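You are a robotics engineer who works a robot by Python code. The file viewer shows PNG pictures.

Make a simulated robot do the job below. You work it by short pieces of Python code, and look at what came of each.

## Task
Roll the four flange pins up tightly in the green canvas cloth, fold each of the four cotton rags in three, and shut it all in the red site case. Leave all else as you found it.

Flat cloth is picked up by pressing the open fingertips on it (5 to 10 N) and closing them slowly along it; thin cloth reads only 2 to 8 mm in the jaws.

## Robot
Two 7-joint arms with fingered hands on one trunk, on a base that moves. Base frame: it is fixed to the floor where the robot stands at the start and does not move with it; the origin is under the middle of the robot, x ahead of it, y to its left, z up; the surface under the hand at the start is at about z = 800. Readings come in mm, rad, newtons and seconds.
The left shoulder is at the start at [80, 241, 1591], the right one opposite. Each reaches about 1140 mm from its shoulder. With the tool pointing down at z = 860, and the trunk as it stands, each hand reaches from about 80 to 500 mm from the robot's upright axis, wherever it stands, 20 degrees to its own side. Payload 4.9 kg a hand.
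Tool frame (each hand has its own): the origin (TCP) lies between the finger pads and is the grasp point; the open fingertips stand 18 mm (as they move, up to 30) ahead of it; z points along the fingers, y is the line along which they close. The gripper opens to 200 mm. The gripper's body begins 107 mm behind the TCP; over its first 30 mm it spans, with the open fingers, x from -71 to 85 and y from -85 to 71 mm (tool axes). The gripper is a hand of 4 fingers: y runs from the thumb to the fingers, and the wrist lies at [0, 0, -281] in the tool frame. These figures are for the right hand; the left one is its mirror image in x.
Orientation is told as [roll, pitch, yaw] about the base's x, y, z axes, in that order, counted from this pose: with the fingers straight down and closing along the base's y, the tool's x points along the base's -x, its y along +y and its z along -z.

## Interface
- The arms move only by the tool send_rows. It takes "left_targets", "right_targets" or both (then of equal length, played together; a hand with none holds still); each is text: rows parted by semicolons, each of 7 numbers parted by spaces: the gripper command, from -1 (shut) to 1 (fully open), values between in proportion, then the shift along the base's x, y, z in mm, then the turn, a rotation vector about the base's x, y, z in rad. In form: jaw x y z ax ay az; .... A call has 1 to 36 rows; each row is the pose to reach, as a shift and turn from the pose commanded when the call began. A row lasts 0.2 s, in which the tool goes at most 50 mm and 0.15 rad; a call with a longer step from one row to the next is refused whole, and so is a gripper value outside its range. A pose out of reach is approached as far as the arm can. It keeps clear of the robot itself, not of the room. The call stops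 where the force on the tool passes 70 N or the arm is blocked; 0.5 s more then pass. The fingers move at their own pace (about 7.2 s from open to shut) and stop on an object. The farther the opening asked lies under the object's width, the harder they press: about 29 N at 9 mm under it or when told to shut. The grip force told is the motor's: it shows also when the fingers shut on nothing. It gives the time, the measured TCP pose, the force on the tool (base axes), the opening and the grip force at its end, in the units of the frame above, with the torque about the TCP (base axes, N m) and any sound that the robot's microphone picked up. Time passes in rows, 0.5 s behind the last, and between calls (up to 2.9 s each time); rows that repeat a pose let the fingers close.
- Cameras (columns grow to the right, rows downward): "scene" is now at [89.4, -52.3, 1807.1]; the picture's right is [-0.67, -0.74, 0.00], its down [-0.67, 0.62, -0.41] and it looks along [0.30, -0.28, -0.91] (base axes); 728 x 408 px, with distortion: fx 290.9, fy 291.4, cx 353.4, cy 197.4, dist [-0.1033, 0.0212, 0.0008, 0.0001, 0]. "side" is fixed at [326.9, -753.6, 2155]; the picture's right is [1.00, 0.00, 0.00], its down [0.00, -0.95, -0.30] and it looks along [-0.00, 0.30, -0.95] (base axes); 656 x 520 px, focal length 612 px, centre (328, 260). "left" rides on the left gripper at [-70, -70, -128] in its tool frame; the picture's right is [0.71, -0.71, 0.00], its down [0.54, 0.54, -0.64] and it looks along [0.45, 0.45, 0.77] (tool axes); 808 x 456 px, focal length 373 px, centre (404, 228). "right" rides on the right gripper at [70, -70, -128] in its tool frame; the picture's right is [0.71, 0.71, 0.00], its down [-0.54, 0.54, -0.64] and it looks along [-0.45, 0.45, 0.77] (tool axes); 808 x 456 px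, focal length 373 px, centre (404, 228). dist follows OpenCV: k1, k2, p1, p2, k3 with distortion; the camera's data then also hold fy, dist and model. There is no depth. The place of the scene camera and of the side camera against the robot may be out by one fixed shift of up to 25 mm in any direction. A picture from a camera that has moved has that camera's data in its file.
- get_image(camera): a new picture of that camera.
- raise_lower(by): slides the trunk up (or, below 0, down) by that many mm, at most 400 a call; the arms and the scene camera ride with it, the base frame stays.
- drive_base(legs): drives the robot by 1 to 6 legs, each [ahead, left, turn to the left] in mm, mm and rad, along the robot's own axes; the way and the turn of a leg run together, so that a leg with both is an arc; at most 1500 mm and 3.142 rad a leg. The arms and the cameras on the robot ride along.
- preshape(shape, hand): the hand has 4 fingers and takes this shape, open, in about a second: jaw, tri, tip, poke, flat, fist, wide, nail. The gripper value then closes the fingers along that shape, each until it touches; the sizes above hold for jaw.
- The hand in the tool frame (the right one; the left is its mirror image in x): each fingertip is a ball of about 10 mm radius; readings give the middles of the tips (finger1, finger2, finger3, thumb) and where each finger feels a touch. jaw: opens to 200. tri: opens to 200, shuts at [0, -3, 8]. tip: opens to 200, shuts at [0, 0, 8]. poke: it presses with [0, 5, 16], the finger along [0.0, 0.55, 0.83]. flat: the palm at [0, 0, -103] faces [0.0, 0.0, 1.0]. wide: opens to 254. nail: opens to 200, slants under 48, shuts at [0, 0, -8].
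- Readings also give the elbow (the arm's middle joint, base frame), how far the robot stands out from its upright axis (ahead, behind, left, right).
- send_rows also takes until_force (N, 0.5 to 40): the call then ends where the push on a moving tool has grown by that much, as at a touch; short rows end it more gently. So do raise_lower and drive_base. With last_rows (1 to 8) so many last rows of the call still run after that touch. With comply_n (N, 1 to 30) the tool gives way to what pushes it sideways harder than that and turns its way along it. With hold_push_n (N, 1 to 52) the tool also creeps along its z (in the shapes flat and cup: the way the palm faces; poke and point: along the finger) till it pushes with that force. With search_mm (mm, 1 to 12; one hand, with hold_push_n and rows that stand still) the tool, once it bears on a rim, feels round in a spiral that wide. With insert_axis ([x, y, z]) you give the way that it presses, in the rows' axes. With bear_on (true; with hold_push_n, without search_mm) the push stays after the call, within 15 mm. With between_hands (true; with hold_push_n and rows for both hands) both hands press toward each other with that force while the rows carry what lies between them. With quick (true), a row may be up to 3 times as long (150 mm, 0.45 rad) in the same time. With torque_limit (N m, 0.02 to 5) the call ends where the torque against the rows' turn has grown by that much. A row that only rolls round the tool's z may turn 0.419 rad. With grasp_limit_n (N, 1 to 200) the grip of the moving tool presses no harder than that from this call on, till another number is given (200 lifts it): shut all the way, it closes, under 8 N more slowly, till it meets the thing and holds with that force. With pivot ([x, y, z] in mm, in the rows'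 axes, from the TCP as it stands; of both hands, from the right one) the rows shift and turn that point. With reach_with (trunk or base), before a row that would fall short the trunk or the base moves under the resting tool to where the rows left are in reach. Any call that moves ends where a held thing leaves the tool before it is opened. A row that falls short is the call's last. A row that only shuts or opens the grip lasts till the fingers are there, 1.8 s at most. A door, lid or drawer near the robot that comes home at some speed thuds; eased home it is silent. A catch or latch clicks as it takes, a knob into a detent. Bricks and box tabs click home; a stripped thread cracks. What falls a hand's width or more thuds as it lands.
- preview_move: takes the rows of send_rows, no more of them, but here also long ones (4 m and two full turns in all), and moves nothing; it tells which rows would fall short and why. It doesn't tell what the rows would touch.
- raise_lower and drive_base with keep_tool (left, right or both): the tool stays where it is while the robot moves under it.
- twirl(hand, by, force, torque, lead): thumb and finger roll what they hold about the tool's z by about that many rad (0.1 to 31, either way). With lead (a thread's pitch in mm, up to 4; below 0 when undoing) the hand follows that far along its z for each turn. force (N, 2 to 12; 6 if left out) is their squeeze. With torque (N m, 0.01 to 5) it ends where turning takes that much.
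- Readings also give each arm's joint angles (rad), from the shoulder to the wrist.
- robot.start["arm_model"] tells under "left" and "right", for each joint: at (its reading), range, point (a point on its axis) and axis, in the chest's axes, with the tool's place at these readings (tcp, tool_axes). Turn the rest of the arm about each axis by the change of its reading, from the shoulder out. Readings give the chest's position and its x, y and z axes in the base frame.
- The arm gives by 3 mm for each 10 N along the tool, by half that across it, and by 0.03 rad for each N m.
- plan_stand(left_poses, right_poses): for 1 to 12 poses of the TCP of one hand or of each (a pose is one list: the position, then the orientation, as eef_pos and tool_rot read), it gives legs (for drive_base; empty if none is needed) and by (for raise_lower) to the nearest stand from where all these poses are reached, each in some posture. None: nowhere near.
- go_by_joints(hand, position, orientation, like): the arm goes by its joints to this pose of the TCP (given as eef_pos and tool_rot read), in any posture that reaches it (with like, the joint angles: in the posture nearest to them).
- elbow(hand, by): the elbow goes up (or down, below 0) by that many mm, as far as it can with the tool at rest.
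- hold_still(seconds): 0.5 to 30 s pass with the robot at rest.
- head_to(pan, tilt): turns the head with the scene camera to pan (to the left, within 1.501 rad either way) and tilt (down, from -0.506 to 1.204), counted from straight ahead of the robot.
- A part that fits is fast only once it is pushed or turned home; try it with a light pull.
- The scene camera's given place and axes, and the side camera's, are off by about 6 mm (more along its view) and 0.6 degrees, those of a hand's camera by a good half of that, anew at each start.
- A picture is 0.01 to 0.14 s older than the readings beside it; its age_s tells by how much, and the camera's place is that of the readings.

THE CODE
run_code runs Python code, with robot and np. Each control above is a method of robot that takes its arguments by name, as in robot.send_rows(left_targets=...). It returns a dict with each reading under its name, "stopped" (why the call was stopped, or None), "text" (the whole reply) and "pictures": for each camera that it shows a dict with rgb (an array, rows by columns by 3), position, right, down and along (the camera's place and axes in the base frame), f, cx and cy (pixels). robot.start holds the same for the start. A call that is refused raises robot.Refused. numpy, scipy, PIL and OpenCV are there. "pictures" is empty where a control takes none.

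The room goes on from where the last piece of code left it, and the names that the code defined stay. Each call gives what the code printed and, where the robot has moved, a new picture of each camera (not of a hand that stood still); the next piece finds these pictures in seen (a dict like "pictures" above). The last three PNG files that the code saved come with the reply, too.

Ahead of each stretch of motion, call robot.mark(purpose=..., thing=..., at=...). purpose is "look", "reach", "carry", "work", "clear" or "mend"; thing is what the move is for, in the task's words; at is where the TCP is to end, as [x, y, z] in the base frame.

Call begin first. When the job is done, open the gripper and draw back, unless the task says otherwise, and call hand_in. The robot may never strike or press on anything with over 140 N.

Request:
begin()

```text
The code runs in /workdir/runs/start0.
time: 0.0
left_eef_pos: [496.9, -3.0, 936.0]
left_tool_rot: [0.002, 0.002, 0.0]
left_force: [0.0, 0.0, 0.0]
left_wrist_torque: [0.0, 0.0, 0.0]
left_width: 199.9
left_grasp_force: 0.0
left_shape: jaw
left_fingertips: [[-109.6, 0.6, 7.7], [-0.1, 110.4, 8.3], [110.0, -0.8, 8.3], [-0.3, -109.6, 8.3]]
left_joint angles: [0.71, 0.461, -1.628, 1.777, 0.466, -1.73, 2.576]
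left_elbow: [256.0, 338.0, 1190.0]
right_eef_pos: [548.9, -520.3, 1022.7]
right_tool_rot: [0.002, 0.002, 0.0]
right_force: [0.0, 0.0, 0.0]
right_wrist_torque: [0.0, 0.0, 0.0]
right_width: 199.9
right_grasp_force: 0.0
right_shape: jaw
right_fingertips: [[109.1, -0.2, 9.0], [-0.4, 109.4, 8.1], [-109.5, -0.5, 8.2], [0.1, -110.1, 8.2]]
right_joint angles: [1.532, 0.798, -1.566, 1.761, 0.806, -1.705, -1.4]
right_elbow: [133.0, -559.0, 1279.0]
trunk travel left (down, up): [-609.0, 231.0]
robot x, y, heading: [-1.2, 6.7, 0.001]
stands out: [670.0, 300.0, 420.0, 640.0]
chest position: [5.0, -2.8, 1591.0]
chest axes: [[1.0, 0.0, -0.0032], [0.0, 1.0, 0.0018], [0.0032, -0.0018, 1.0]]
head pan, tilt: [-0.74, 1.145]
at 0 s; pictures: scene, right, left, side
```

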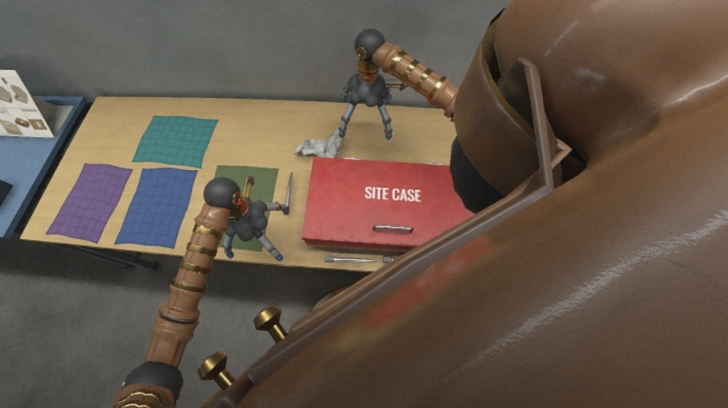

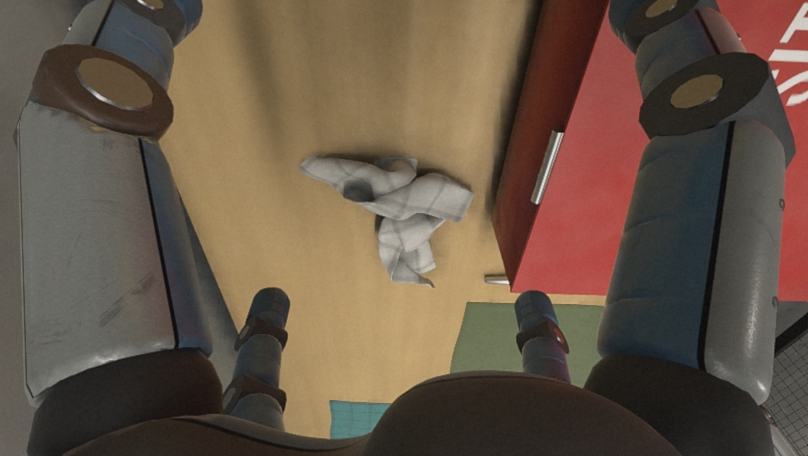

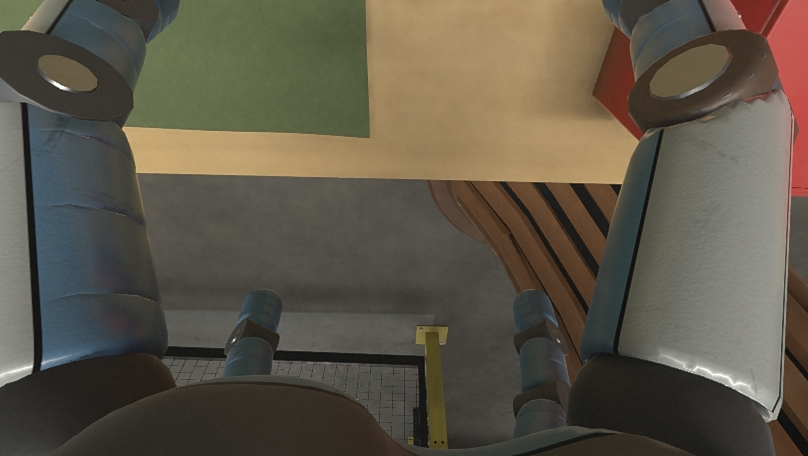

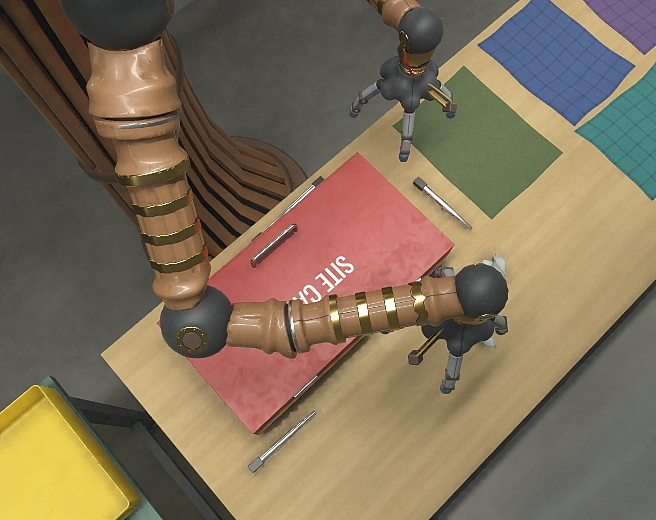

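```python
import numpy as np, cv2, json
from PIL import Image
s=robot.start
print(s.keys())
for k,v in s['pictures'].items():
    print(k,{a:(b if a!='rgb' else b.shape) for a,b in v.items()})
print(s['arm_model'])
print([m for m in dir(robot) if not m.startswith('_')])
def save(name,rgb,scale=2,crop=None):
    im=rgb
    if crop: im=im[crop[1]:crop[3],crop[0]:crop[2]]
    im=cv2.resize(np.ascontiguousarray(im),None,fx=scale,fy=scale,interpolation=cv2.INTER_CUBIC)
    Image.fromarray(im).save(name)
save('a.png',s['pictures']['scene']['rgb'],3,(0,60,520,320))
save('b.png',s['pictures']['side']['rgb'],2)
```

```text
dict_keys(['stopped', 'text', 'time', 'left_eef_pos', 'left_tool_rot', 'left_force', 'left_wrist_torque', 'left_width', 'left_grasp_force', 'left_shape', 'left_fingertips', 'left_joint angles', 'left_elbow', 'right_eef_pos', 'right_tool_rot', 'right_force', 'right_wrist_torque', 'right_width', 'right_grasp_force', 'right_shape', 'right_fingertips', 'right_joint angles', 'right_elbow', 'trunk travel left (down, up)', 'robot x, y, heading', 'stands out', 'chest position', 'chest axes', 'head pan, tilt', 'pictures', 'arm_model'])
scene {'position': array([  89.4,  -52.3, 1807.1]), 'right': array([-0.6748, -0.738 ,  0.0008]), 'down': array([-0.6734,  0.6152, -0.41  ]), 'along': array([ 0.3021, -0.2772, -0.9121]), 'f': 290.9, 'cx': 353.4, 'cy': 197.4, 'fy': 291.4, 'dist': array([-1.033e-01,  2.120e-02,  8.000e-04,  1.000e-04,  0.000e+00]), 'model': 'radial', 'age_s': 0.051, 'rgb': (408, 728, 3)}
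right {'position': array([ 479.4, -590.1, 1151. ]), 'right': array([-0.7055,  0.7088,  0.0025]), 'down': array([0.5442, 0.5393, 0.6427]), 'along': array([ 0.4541,  0.4548, -0.7662]), 'f': 372.8, 'cx': 404.0, 'cy': 228.0, 'age_s': 0.04, 'rgb': (456, 808, 3)}
left {'position': array([ 565.7,  -73.2, 1064. ]), 'right': array([-0.7084, -0.7058,  0.0013]), 'down': array([-0.539 ,  0.5421,  0.6446]), 'along': array([-0.4557,  0.456 , -0.7645]), 'f': 372.8, 'cx': 404.0, 'cy': 228.0, 'age_s': 0.039, 'rgb': (456, 808, 3)}
side {'position': array([ 326.9, -753.6, 2155. ]), 'right': array([1.e+00, 5.e-04, 0.e+00]), 'down': array([ 5.000e-04, -9.537e-01, -3.006e-01]), 'along': array([-1.000e-04,  3.006e-01, -9.537e-01]), 'f': 611.5, 'cx': 328.0, 'cy': 260.0, 'age_s': 0.036, 'rgb': (520, 656, 3)}
{'left': {'at': [0.70965, 0.46077, -1.62787, 1.77692, 0.46583, -1.72892, 2.57523], 'range': [[-1.8675, 1.8675], [-1.15192, 2.16421], [-2.56563, 2.56563], [0.03491, 2.56563], [-2.86234, 2.86234], [-2.00713, 2.00713], [-3.00197, 3.00197]], 'point': [[74.6, 244.0, 110.3], [75.0, 243.8, 0.0], [120.6, 282.4, -120.1], [252.4, 339.9, -401.3], [341.3, 234.8, -416.4], [489.8, 1.0, -371.0], [490.1, 0.9, -441.0]], 'axis': [[-0.0032, 0.0018, 1.0], [0.6515, -0.7586, 0.0034], [-0.3401, -0.2881, 0.8952], [-0.7142, -0.5402, -0.4452], [-0.5292, 0.8329, -0.1617], [-0.8438, -0.5366, -0.0023], [-0.0042, 0.0024, 1.0]], 'slides': [False, False, False, False, False, False, False], 'tcp': [491.0, 0.3, -651.7], 'tool_axes': [[-1.0, -0.0001, -0.0042], [-0.0001, 1.0, -0.0024], [0.0042, -0.0024, -1.0]]}, 'right': {'at': [1.53327, 0.79709, -1.56591, 1.76069, 0.80634, -1.70519, -1.39923], 'range': [[-1.8675, 1.8675], [-1.15192, 2.16421], [-2.56563, 2.56563], [0.03491, 2.56563], [-2.86234, 2.86234], [-2.00713, 2.00713], [-3.00197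, 3.00197]], 'point': [[74.6, -237.9, 111.1], [75.0, -238.1, 0.8], [78.9, -334.2, -92.8], [129.3, -556.9, -310.8], [267.2, -563.4, -320.9], [541.2, -516.1, -282.1], [541.5, -516.2, -352.1]], 'axis': [[0.0032, -0.0018, -1.0], [-0.9993, -0.0375, -0.0031], [0.029, -0.716, -0.6975], [0.0191, -0.6972, 0.7166], [0.9759, 0.1687, 0.1381], [0.1699, -0.9855, 0.0025], [0.0045, -0.0018, -1.0]], 'slides': [False, False, False, False, False, False, False], 'tcp': [542.5, -516.6, -562.8], 'tool_axes': [[-1.0, 0.0008, -0.0045], [0.0008, 1.0, -0.0018], [0.0045, -0.0018, -1.0]]}}
['Refused', 'start']
at 0 s; pictures: a.png, b.png
```

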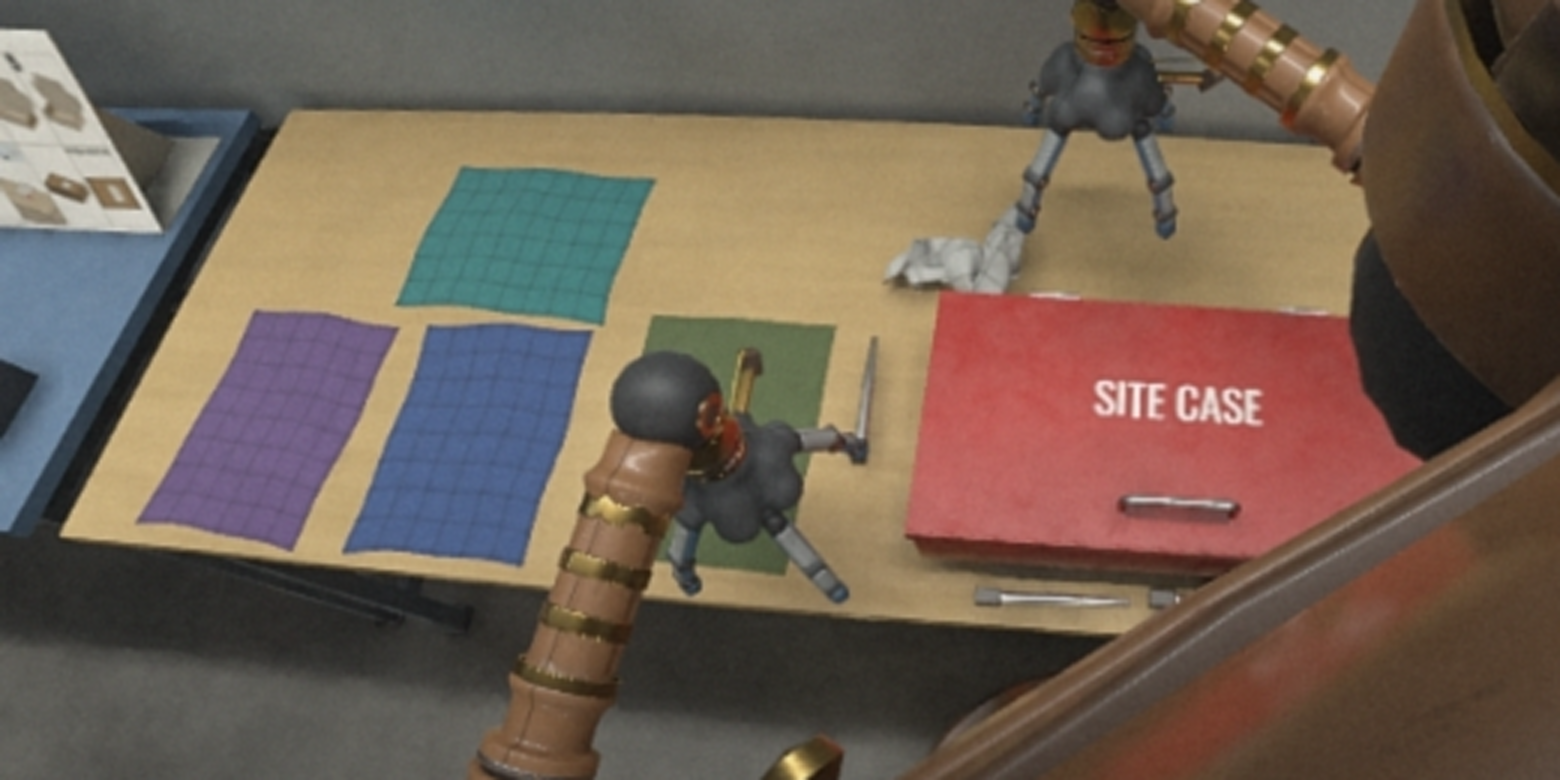

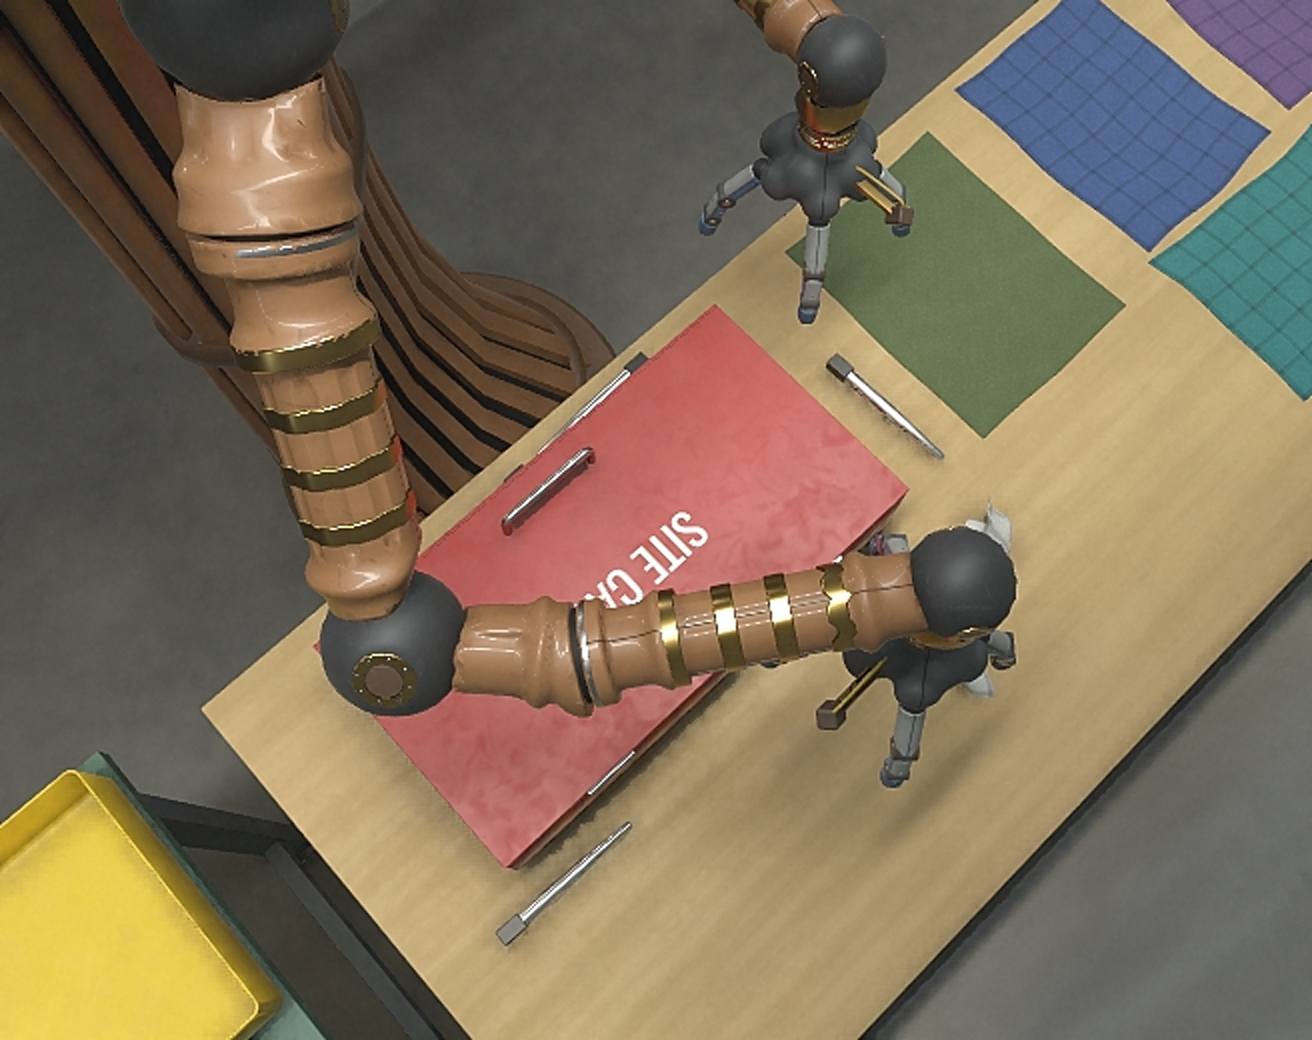

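```python
from scipy.spatial.transform import Rotation as Rot
np.set_printoptions(precision=1,suppress=True,linewidth=160)
def camK(c):
    return np.array([[c['f'],0,c['cx']],[0,c.get('fy',c['f']),c['cy']],[0,0,1.]]), np.array(c.get('dist',np.zeros(5)),float)
def camR(c): return np.array([c['right'],c['down'],c['along']])
def ray(c,px):
    K,d=camK(c)
    p=cv2.undistortPointsIter(np.array([[px]],float),K,d,None,None,(3,50,1e-9))[0,0]
    v=camR(c).T@np.array([p[0],p[1],1]); return v/np.linalg.norm(v)
def onz(c,px,z=800):
    v=ray(c,px); o=np.array(c['position']); return o+v*(z-o[2])/v[2]
def proj(c,P):
    P=np.atleast_2d(np.array(P,float)); K,d=camK(c)
    q=(P-c['position'])@camR(c).T
    x=q[:,0]/q[:,2]; y=q[:,1]/q[:,2]; r2=x*x+y*y
    k=1+d[0]*r2+d[1]*r2**2+d[4]*r2**3
    xd=x*k+2*d[2]*x*y+d[3]*(r2+2*x*x); yd=y*k+d[2]*(r2+2*y*y)+2*d[3]*x*y
    o=np.c_[K[0,0]*xd+K[0,2],K[1,1]*yd+K[1,2]]
    o[q[:,2]<=1]=-1e4
    return o
def tri(obs):
    A=np.zeros((3,3));b=np.zeros(3)
    for c,px in obs:
        v=ray(c,px);M=np.eye(3)-np.outer(v,v);A+=M;b+=M@c['position']
    p=np.linalg.solve(A,b)
    return p,[float(np.round(np.linalg.norm(np.cross(p-c['position'],ray(c,px))),1)) for c,px in obs]
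P0=s['pictures']
sd=P0['side'];sc=P0['scene']
for n,px in dict(tn0=(101.5,354.5),tn1=(519,0),tside=(234,520),tf0=(430,520),tf1=(656,279)).items(): print(n,onz(sd,px))
for n,px in dict(tnl=(62/3,60+536/3),tfl=(292/3,60+112/3),tnr=(1115/3,60+633/3),tfr=(1330/3,60+147/3)).items(): print(n,onz(sc,px))
# case corners
print(tri([(sd,(357.5,152.5)),(sc,(906/3,60+536/3))]))
print(tri([(sd,(454,245)),(sc,(941/3,60+293/3))]))
print(tri([(sd,(454,245)),(P0['right'],(511,292))]))
print('green',tri([(sd,(492.5,218.5)),(sc,(835/3,60+326/3))]),tri([(sd,(492.5,218.5)),(P0['right'],(467,302))]))
print('green2',tri([(sd,(563,152)),(sc,(652/3,60+316/3))]))
print('green3',tri([(P0['left'],(370,137)),(sc,(785/3,60+573/3))]))
```

```text
tn0 [-174.9 -546.3  800. ]
tn1 [838.8 405.1 800. ]
tside [ 134.4 -885.1  800. ]
tf0 [ 536.  -884.9  800. ]
tf1 [1081.5 -372.   800. ]
tnl [1188.   743.9  800. ]
tfl [1692.4  216.7  800. ]
tnr [ 176.9 -218.3  800. ]
tfr [ 471.5 -951.1  800. ]
(array([ 392.5, -106.1,  908.2]), [1.1, 1.1])
(array([ 599.3, -325.9,  908.3]), [1.2, 1.2])
(array([ 595.5, -333.8,  927.7]), [1.6, 1.6])
green (array([ 718.4, -222. ,  799. ]), [1.0, 1.0]) (array([ 714.1, -228. ,  812.2]), [0.4, 0.4])
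green2 (array([907.6, -44.6, 795.7]), [1.0, 1.0])
green3 (array([490.4,  28.3, 806.2]), [7.2, 7.2])
at 0 s; pictures: none, as the robot has not moved
```

```python
TH=np.radians(-46.8)
Uv=np.array([np.cos(TH),np.sin(TH),0]);Vv=np.array([-np.sin(TH),np.cos(TH),0]);Zv=np.array([0,0,1.])
RT=np.c_[Uv,Vv,Zv]
def B(u,v=None,z=None):
    p=np.array(u,float) if v is None else np.array([u,v,z],float)
    return p@RT.T
def T(p): return np.array(p,float)@RT
def topview(c,u0,u1,v0,v1,z=800,sc=1.0,grid=50,name=None,marks=()):
    # image: up = +u, left = +v
    H=int((u1-u0)*sc);W=int((v1-v0)*sc)
    uu=u1-(np.arange(H)+.5)/sc; vv=v1-(np.arange(W)+.5)/sc
    VV,UU=np.meshgrid(vv,uu)
    px=proj(c,B(np.c_[UU.ravel(),VV.ravel(),np.full(H*W,z)])).astype(np.float32)
    im=cv2.remap(np.ascontiguousarray(c['rgb']),px[:,0].reshape(H,W),px[:,1].reshape(H,W),cv2.INTER_CUBIC)
    if grid:
        ov=im.copy()
        for u in range(int(np.ceil(u0/grid))*grid,int(u1),grid):
            y=int((u1-u)*sc);cv2.line(ov,(0,y),(W,y),(255,255,255),1)
        for v in range(int(np.ceil(v0/grid))*grid,int(v1),grid):
            x=int((v1-v)*sc);cv2.line(ov,(x,0),(x,H),(255,255,255),1)
        im=cv2.addWeighted(im,.75,ov,.25,0)
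        st=grid*(2 if grid*sc<45 else 1)
        for u in range(int(np.ceil(u0/st))*st,int(u1),st):
            cv2.putText(im,str(u),(2,int((u1-u)*sc)-2),0,.4,(255,255,0),1)
        for v in range(int(np.ceil(v0/st))*st,int(v1),st):
            cv2.putText(im,str(v),(int((v1-v)*sc)+2,12),0,.4,(255,255,0),1)
    for m in marks:
        cv2.circle(im,(int((v1-m[1])*sc),int((u1-m[0])*sc)),3,(255,0,255),-1)
    if name: Image.fromarray(im).save(name)
    return im
topview(sc,200,1100,-650,1450,800,0.75,name='a.png')
topview(sd,200,1100,-650,950,800,1.0,name='b.png')
topview(P0['right'],550,1000,-300,350,800,2,name='c.png')
```

```text
at 0 s; pictures: a.png, b.png, c.png
```

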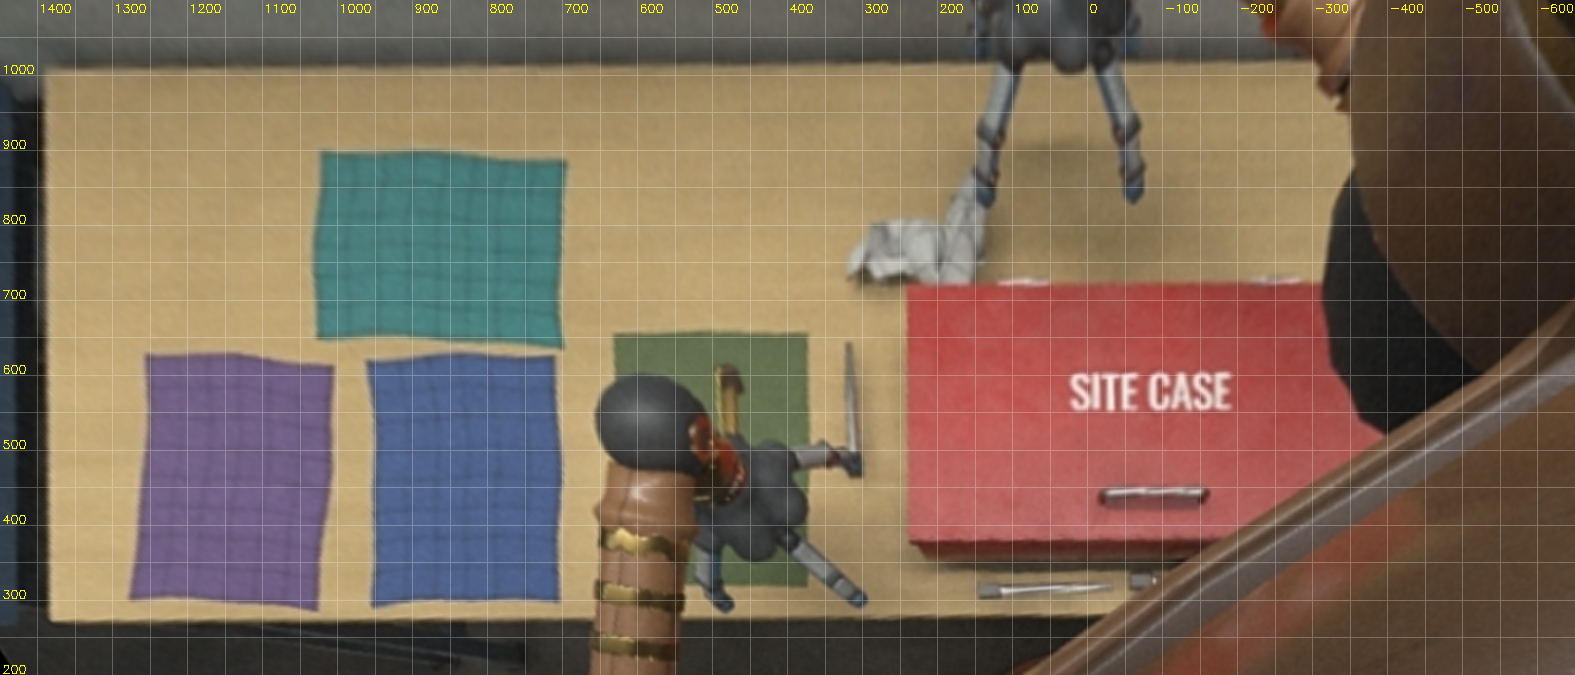

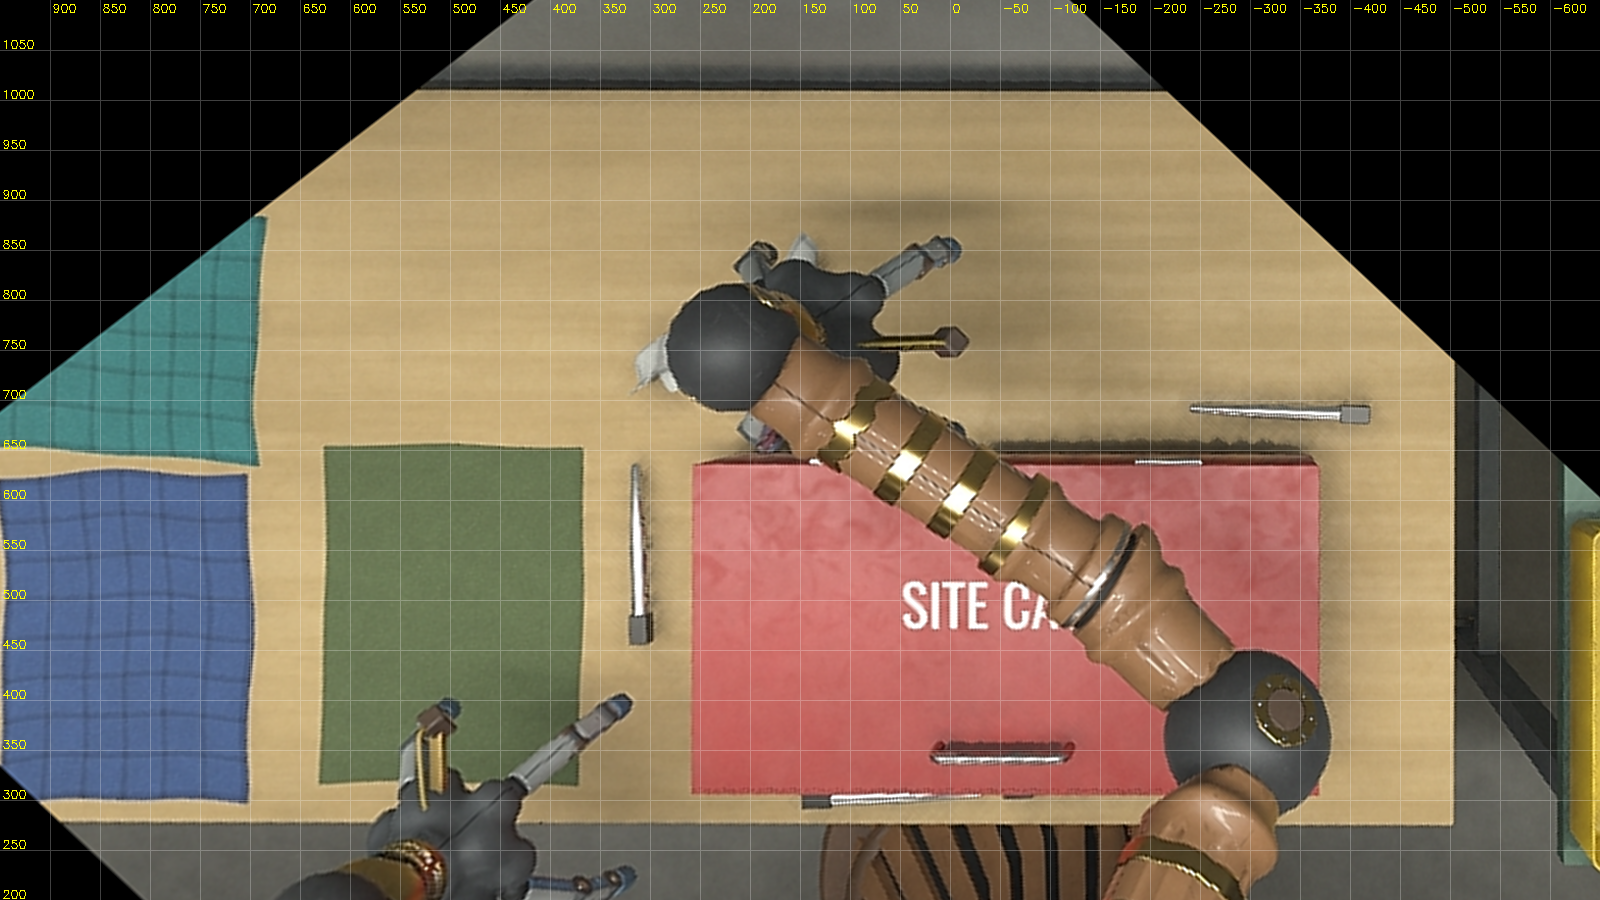

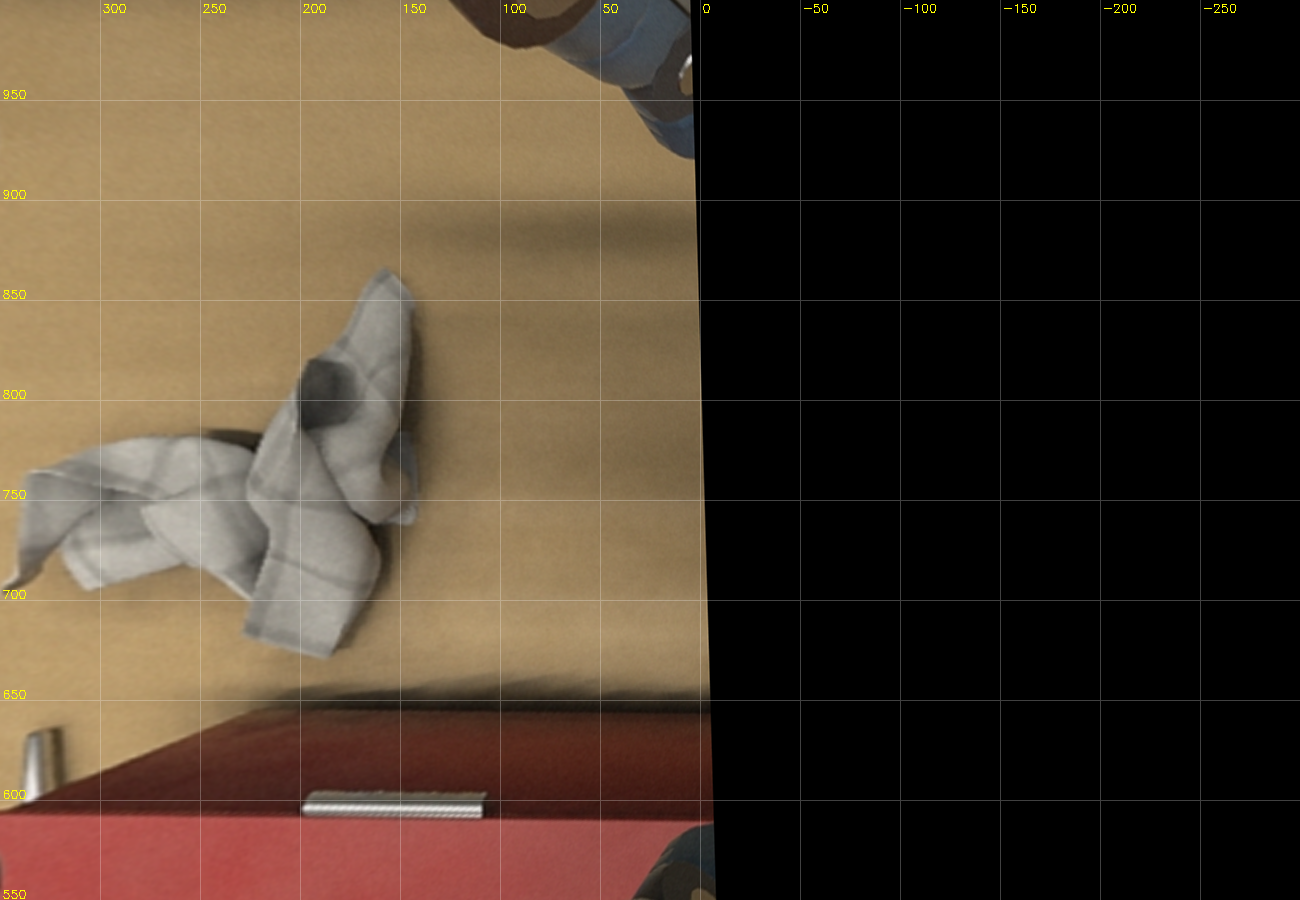

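```python
import time
from scipy.optimize import least_squares
from scipy.spatial.transform import Slerp
R0=np.diag([-1.,1,-1])
S=dict(robot.start)
def Rof(rpy): return Rot.from_euler('xyz',rpy).as_matrix()@R0
def rpy_of(R): return Rot.from_matrix(R@R0).as_euler('xyz')
def ori(psi,tv=0,tu=0):
    "table frame: yaw psi, then tv about +v (>0: wrist leans away from robot), tu about +u (>0: wrist leans to -v); degrees -> base frame matrix"
    return RT@(Rot.from_euler('x',tu,degrees=True)*Rot.from_euler('y',tv,degrees=True)*Rot.from_euler('z',psi,degrees=True)).as_matrix()@R0
AM=robot.start['arm_model']
def fk(h,q):
    m=AM[h];R=np.eye(3);t=np.zeros(3);pts=[]
    for i in range(7):
        a=np.array(m['axis'][i]);a/=np.linalg.norm(a);p=np.array(m['point'][i])
        pts.append(R@p+t)
        Ri=Rot.from_rotvec(a*(q[i]-m['at'][i])).as_matrix()
        t=R@(p-Ri@p)+t;R=R@Ri
    return R@np.array(m['tcp'])+t,R@np.array(m['tool_axes']).T,np.array(pts)
def ik(h,pT,R,stand,q0=None,w=0.02):
    "stand=(u,v,heading deg in table frame,chest z)"
    Rc=RT@Rot.from_euler('z',stand[2],degrees=True).as_matrix();pc=B(stand[0],stand[1],stand[3])
    p=Rc.T@(B(pT)-pc);Rr=Rc.T@R
    rg=np.array(AM[h]['range']);q0=np.array(S[h+'_joint angles'] if q0 is None else q0)
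    q0=np.clip(q0,rg[:,0]+.06,rg[:,1]-.06)
    def f(q):
        a,b,_=fk(h,q)
        return np.r_[(a-p)/10,Rot.from_matrix(b@Rr.T).as_rotvec()*30,w*(q-q0)]
    r=least_squares(f,q0,bounds=(rg[:,0]+.05,rg[:,1]-.05),max_nfev=60)
    e=f(r.x);pts=T(fk(h,r.x)[2]@Rc.T+pc)
    return r.x,np.linalg.norm(e[:3])*10+np.linalg.norm(e[3:6])*10,pts[3]
def upd(r):
    for k,v in r.items():
        if k!='pictures': S[k]=v
    return r
def pose(h): return np.array(S[h+'_eef_pos'],float),Rof(S[h+'_tool_rot'])
def tips(h):
    p,R=pose(h);return T(np.array(S[h+'_fingertips'])@R.T+p)
def stand():
    x,y,hd=S['robot x, y, heading'];t=T([x,y,0]);return (t[0],t[1],np.degrees(hd-TH),S['chest position'][2])
def show(r=None,hs=('left','right')):
    if r is not None:
        upd(r)
        if r.get('stopped'): print('STOPPED:',r['stopped'])
        for l in r['text'].split('\n'):
            if not any(l.startswith(k) for k in ('time','left_eef','left_tool','left_force','left_wrist','left_width','left_grasp','left_shape','left_fingertips','left_joint','left_elbow','right_eef','right_tool','right_force','right_wrist','right_width','right_grasp','right_shape','right_fingertips','right_joint','right_elbow','trunk travel','robot x','stands out','chest','head pan')): print('  >',l)
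    for h in hs:
        p,R=pose(h);e=Rot.from_matrix(RT.T@R@R0).as_euler('zyx',degrees=True)
        print(h,'T',T(p),'psi,tv,tu',e,'F',T(S[h+'_force']),'w',S[h+'_width'],'g',S[h+'_grasp_force'],'q',np.round(S[h+'_joint angles'],2).tolist())
    print('t',S['time'],'stand',np.array(stand()))
show()
for st in [(-60,150,0,1391),(-60,150,0,1450),(-10,150,0,1450)]:
    print(st)
    for h,p,o in [('right',(690,-350,818),(45,)),('right',(690,-350,818),(-45,)),('right',(317,-120,818),(45,-18)),('right',(317,-120,818),(-45,-18)),('right',(540,490,830),(45,)),('right',(540,490,830),(-45,)),('left',(530,312,818),(-45,)),('left',(530,312,818),(-135,)),('left',(305,80,818),(-135,-15)),('left',(305,80,818),(-45,-15)),('left',(540,490,830),(-45,)),('left',(540,490,830),(45,)),('left',(540,490,830),(-135,))]:
        q0=np.array(S[h+'_joint angles']);q0[6]=0
        q,e,el=ik(h,p,ori(*o),st,q0);print(' ',h,p,o,round(e,1),np.round(q,2).tolist(),el)
```

```text
left T [342.3 360.2 936. ] psi,tv,tu [46.8  0.2 -0. ] F [0. 0. 0.] w 199.9 g 0.0 q [0.71, 0.46, -1.63, 1.78, 0.47, -1.73, 2.58]
right T [ 755.    44.  1022.7] psi,tv,tu [46.8  0.2 -0. ] F [0. 0. 0.] w 199.9 g 0.0 q [1.53, 0.8, -1.57, 1.76, 0.81, -1.7, -1.4]
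t 0.0 stand [  -5.7    3.7   46.9 1591. ]
(-60, 150, 0, 1391)
  right (690, -350, 818) (45,) 0.0 [0.9, 1.32, -1.91, 1.08, 1.5, -1.16, -2.12] [ 314.2 -399.1 1267.7]
  right (690, -350, 818) (-45,) 0.0 [0.92, 1.03, -1.4, 1.08, 1.02, -1.46, -0.65] [ 281.4 -371.7 1167.7]
  right (317, -120, 818) (45, -18) 0.0 [1.44, 1.23, -2.48, 2.44, 0.32, -1.26, -0.99] [  95.1 -491.4 1211.3]
  right (317, -120, 818) (-45, -18) 0.0 [1.8, 0.97, -2.46, 2.44, 0.3, -1.4, 0.15] [ -37.3 -435.9 1112.5]
  right (540, 490, 830) (45,) 0.0 [-0.49, 1.03, -1.09, 0.76, 0.87, -1.47, -1.21] [ 344.5  130.4 1178.8]
  right (540, 490, 830) (-45,) 0.0 [-0.48, 1.05, -1.14, 0.76, 0.92, -1.45, 0.38] [ 348.6  129.3 1184.2]
  left (530, 312, 818) (-45,) 0.0 [0.73, 0.36, -1.1, 1.81, 0.35, -1.96, 1.26] [171.1 482.3 979.2]
  left (530, 312, 818) (-135,) 0.0 [0.88, 0.59, -1.45, 1.81, 0.61, -1.84, -0.06] [ 208.6  562.8 1022.6]
  left (305, 80, 818) (-135, -15) 0.0 [0.76, 0.38, -1.99, 2.14, 0.11, -1.9, 0.52] [152.  469.  969.9]
  left (305, 80, 818) (-45, -15) 0.0 [0.5, -0.42, -1.17, 2.14, -0.54, -1.7, 1.23] [-113.9  278.7  976.4]
  left (540, 490, 830) (-45,) 0.0 [1.05, 0.42, -1.12, 1.79, 0.41, -1.96, 0.97] [147.3 547.9 990.4]
  left (540, 490, 830) (45,) 1.0 [0.73, 1.75, -2.48, 1.79, 1.57, -0.65, -2.95] [ 363.1  673.7 1438. ]
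  left (540, 490, 830) (-135,) 0.0 [1.19, 0.67, -1.46, 1.79, 0.68, -1.81, -0.35] [ 158.5  637.6 1042.2]
(-60, 150, 0, 1450)
  right (690, -350, 818) (45,) 0.0 [0.85, 1.19, -1.84, 0.94, 1.41, -1.14, -2.19] [ 316.  -372.5 1277. ]
  right (690, -350, 818) (-45,) 0.0 [0.87, 0.98, -1.4, 0.94, 1.0, -1.36, -0.7] [ 290. -348. 1209.]
  right (317, -120, 818) (45, -18) 4.2 [1.72, 0.99, -2.52, 2.3, 0.26, -1.27, -1.33] [ -11.3 -442.8 1176.6]
  right (317, -120, 818) (-45, -18) 4.2 [1.72, 0.99, -2.52, 2.3, 0.25, -1.27, 0.24] [ -11.2 -442.8 1176.6]
  right (540, 490, 830) (45,) 0.0 [-0.57, 1.06, -1.25, 0.53, 1.05, -1.29, -1.26] [ 328.6  159.5 1245.8]
  right (540, 490, 830) (-45,) 0.0 [-0.58, 1.04, -1.15, 0.53, 0.96, -1.31, 0.29] [ 324.6  160.  1240.5]
  left (530, 312, 818) (-45,) 0.0 [0.77, 0.32, -1.15, 1.71, 0.3, -1.83, 1.22] [ 154.7  475.1 1030.9]
  left (530, 312, 818) (-135,) 0.0 [0.91, 0.56, -1.51, 1.7, 0.56, -1.72, -0.1] [ 195.3  555.4 1071.7]
  left (305, 80, 818) (-135, -15) 0.0 [0.8, 0.41, -2.09, 2.03, 0.11, -1.75, 0.58] [ 154.8  483.5 1032.7]
  left (305, 80, 818) (-45, -15) 0.0 [0.37, -0.39, -1.04, 2.03, -0.48, -1.59, 1.31] [-110.7  305.  1028. ]
  left (540, 490, 830) (-45,) 0.0 [1.06, 0.36, -1.11, 1.69, 0.33, -1.84, 0.9] [ 133.3  525.5 1037.2]
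  left (540, 490, 830) (45,) 0.0 [0.74, 1.61, -2.48, 1.69, 1.48, -0.67, -2.95] [ 363.2  677.2 1436.1]
  left (540, 490, 830) (-135,) 0.0 [1.19, 0.54, -1.42, 1.69, 0.55, -1.75, -0.47] [ 141.5  597.7 1070.3]
(-10, 150, 0, 1450)
  right (690, -350, 818) (45,) 0.0 [1.0, 1.2, -1.89, 1.17, 1.33, -1.15, -2.08] [ 320.4 -413.6 1276.4]
  right (690, -350, 818) (-45,) 0.0 [1.03, 0.93, -1.48, 1.17, 0.95, -1.41, -0.63] [ 286.2 -378.7 1189.5]
  right (317, -120, 818) (45, -18) 51.2 [1.76, 1.01, -2.52, 2.35, 0.34, -1.31, -1.37] [  22.7 -446.7 1183.8]
  right (317, -120, 818) (-45, -18) 51.2 [1.76, 1.01, -2.52, 2.35, 0.34, -1.31, 0.2] [  22.9 -446.7 1183.8]
  right (540, 490, 830) (45,) 0.0 [-0.48, 0.97, -1.23, 0.82, 0.92, -1.39, -1.1] [ 383.1  119.2 1211. ]
  right (540, 490, 830) (-45,) 0.0 [-0.47, 1.0, -1.31, 0.82, 0.99, -1.36, 0.49] [ 389.7  119.1 1219.9]
  left (530, 312, 818) (-45,) 0.0 [0.96, 0.15, -1.25, 1.84, 0.15, -1.89, 1.11] [ 144.4  436.4 1010. ]
  left (530, 312, 818) (-135,) 0.0 [1.08, 0.52, -1.68, 1.84, 0.53, -1.75, -0.07] [ 205.8  567.8 1060.5]
  left (305, 80, 818) (-135, -15) 0.0 [0.72, 0.49, -2.18, 2.08, 0.14, -1.77, 0.77] [ 230.6  492.3 1044.3]
  left (305, 80, 818) (-45, -15) 0.0 [0.21, -0.46, -0.94, 2.08, -0.52, -1.57, 1.37] [ -99.2  323.9 1037.8]
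  left (540, 490, 830) (-45,) 0.0 [1.23, 0.2, -1.16, 1.83, 0.19, -1.9, 0.77] [ 136.7  477.2 1014.5]
  left (540, 490, 830) (45,) 0.0 [0.97, 1.46, -2.3, 1.83, 1.22, -0.91, -2.91] [ 340.3  740.5 1374.4]
  left (540, 490, 830) (-135,) 0.0 [1.4, 0.56, -1.64, 1.83, 0.57, -1.76, -0.42] [ 147.2  616.4 1068.6]
at 0 s; pictures: none, as the robot has not moved
```

```python
def crop(c,box,scale,name=None,marks=None):
    im=cv2.resize(np.ascontiguousarray(c['rgb'][box[1]:box[3],box[0]:box[2]]),None,fx=scale,fy=scale,interpolation=cv2.INTER_CUBIC)
    if marks is not None:
        for p in proj(c,B(marks)):
            cv2.circle(im,(int((p[0]+.5-box[0])*scale),int((p[1]+.5-box[1])*scale)),3,(255,0,255),-1)
    if name: Image.fromarray(im).save(name)
    return im
mk=np.r_[tips('left'),tips('right')]
crop(sd,(330,0,560,410),3.5,'a.png',mk)
crop(sc,(190,20,440,290),5,'b.png',mk)
a=crop(sd,(235,400,335,485),8);b=crop(sd,(395,165,495,250),8)
Image.fromarray(np.hstack([a,b])).save('c.png')
for px in [(157,268),(137,254),(128,266),(75,246)]: print(T(onz(sc,px,20)),T(onz(sc,px,300)))
```

```text
[ 315.  1299.1   20. ] [ 281.2 1100.2  300. ]
[ 388.7 1471.6   20. ] [ 343.3 1245.6  300. ]
[ 305.8 1506.6   20. ] [ 273.4 1275.1  300. ]
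[ 394.4 1959.3   20. ] [ 348.2 1657.   300. ]
at 0 s; pictures: a.png, b.png, c.png
```

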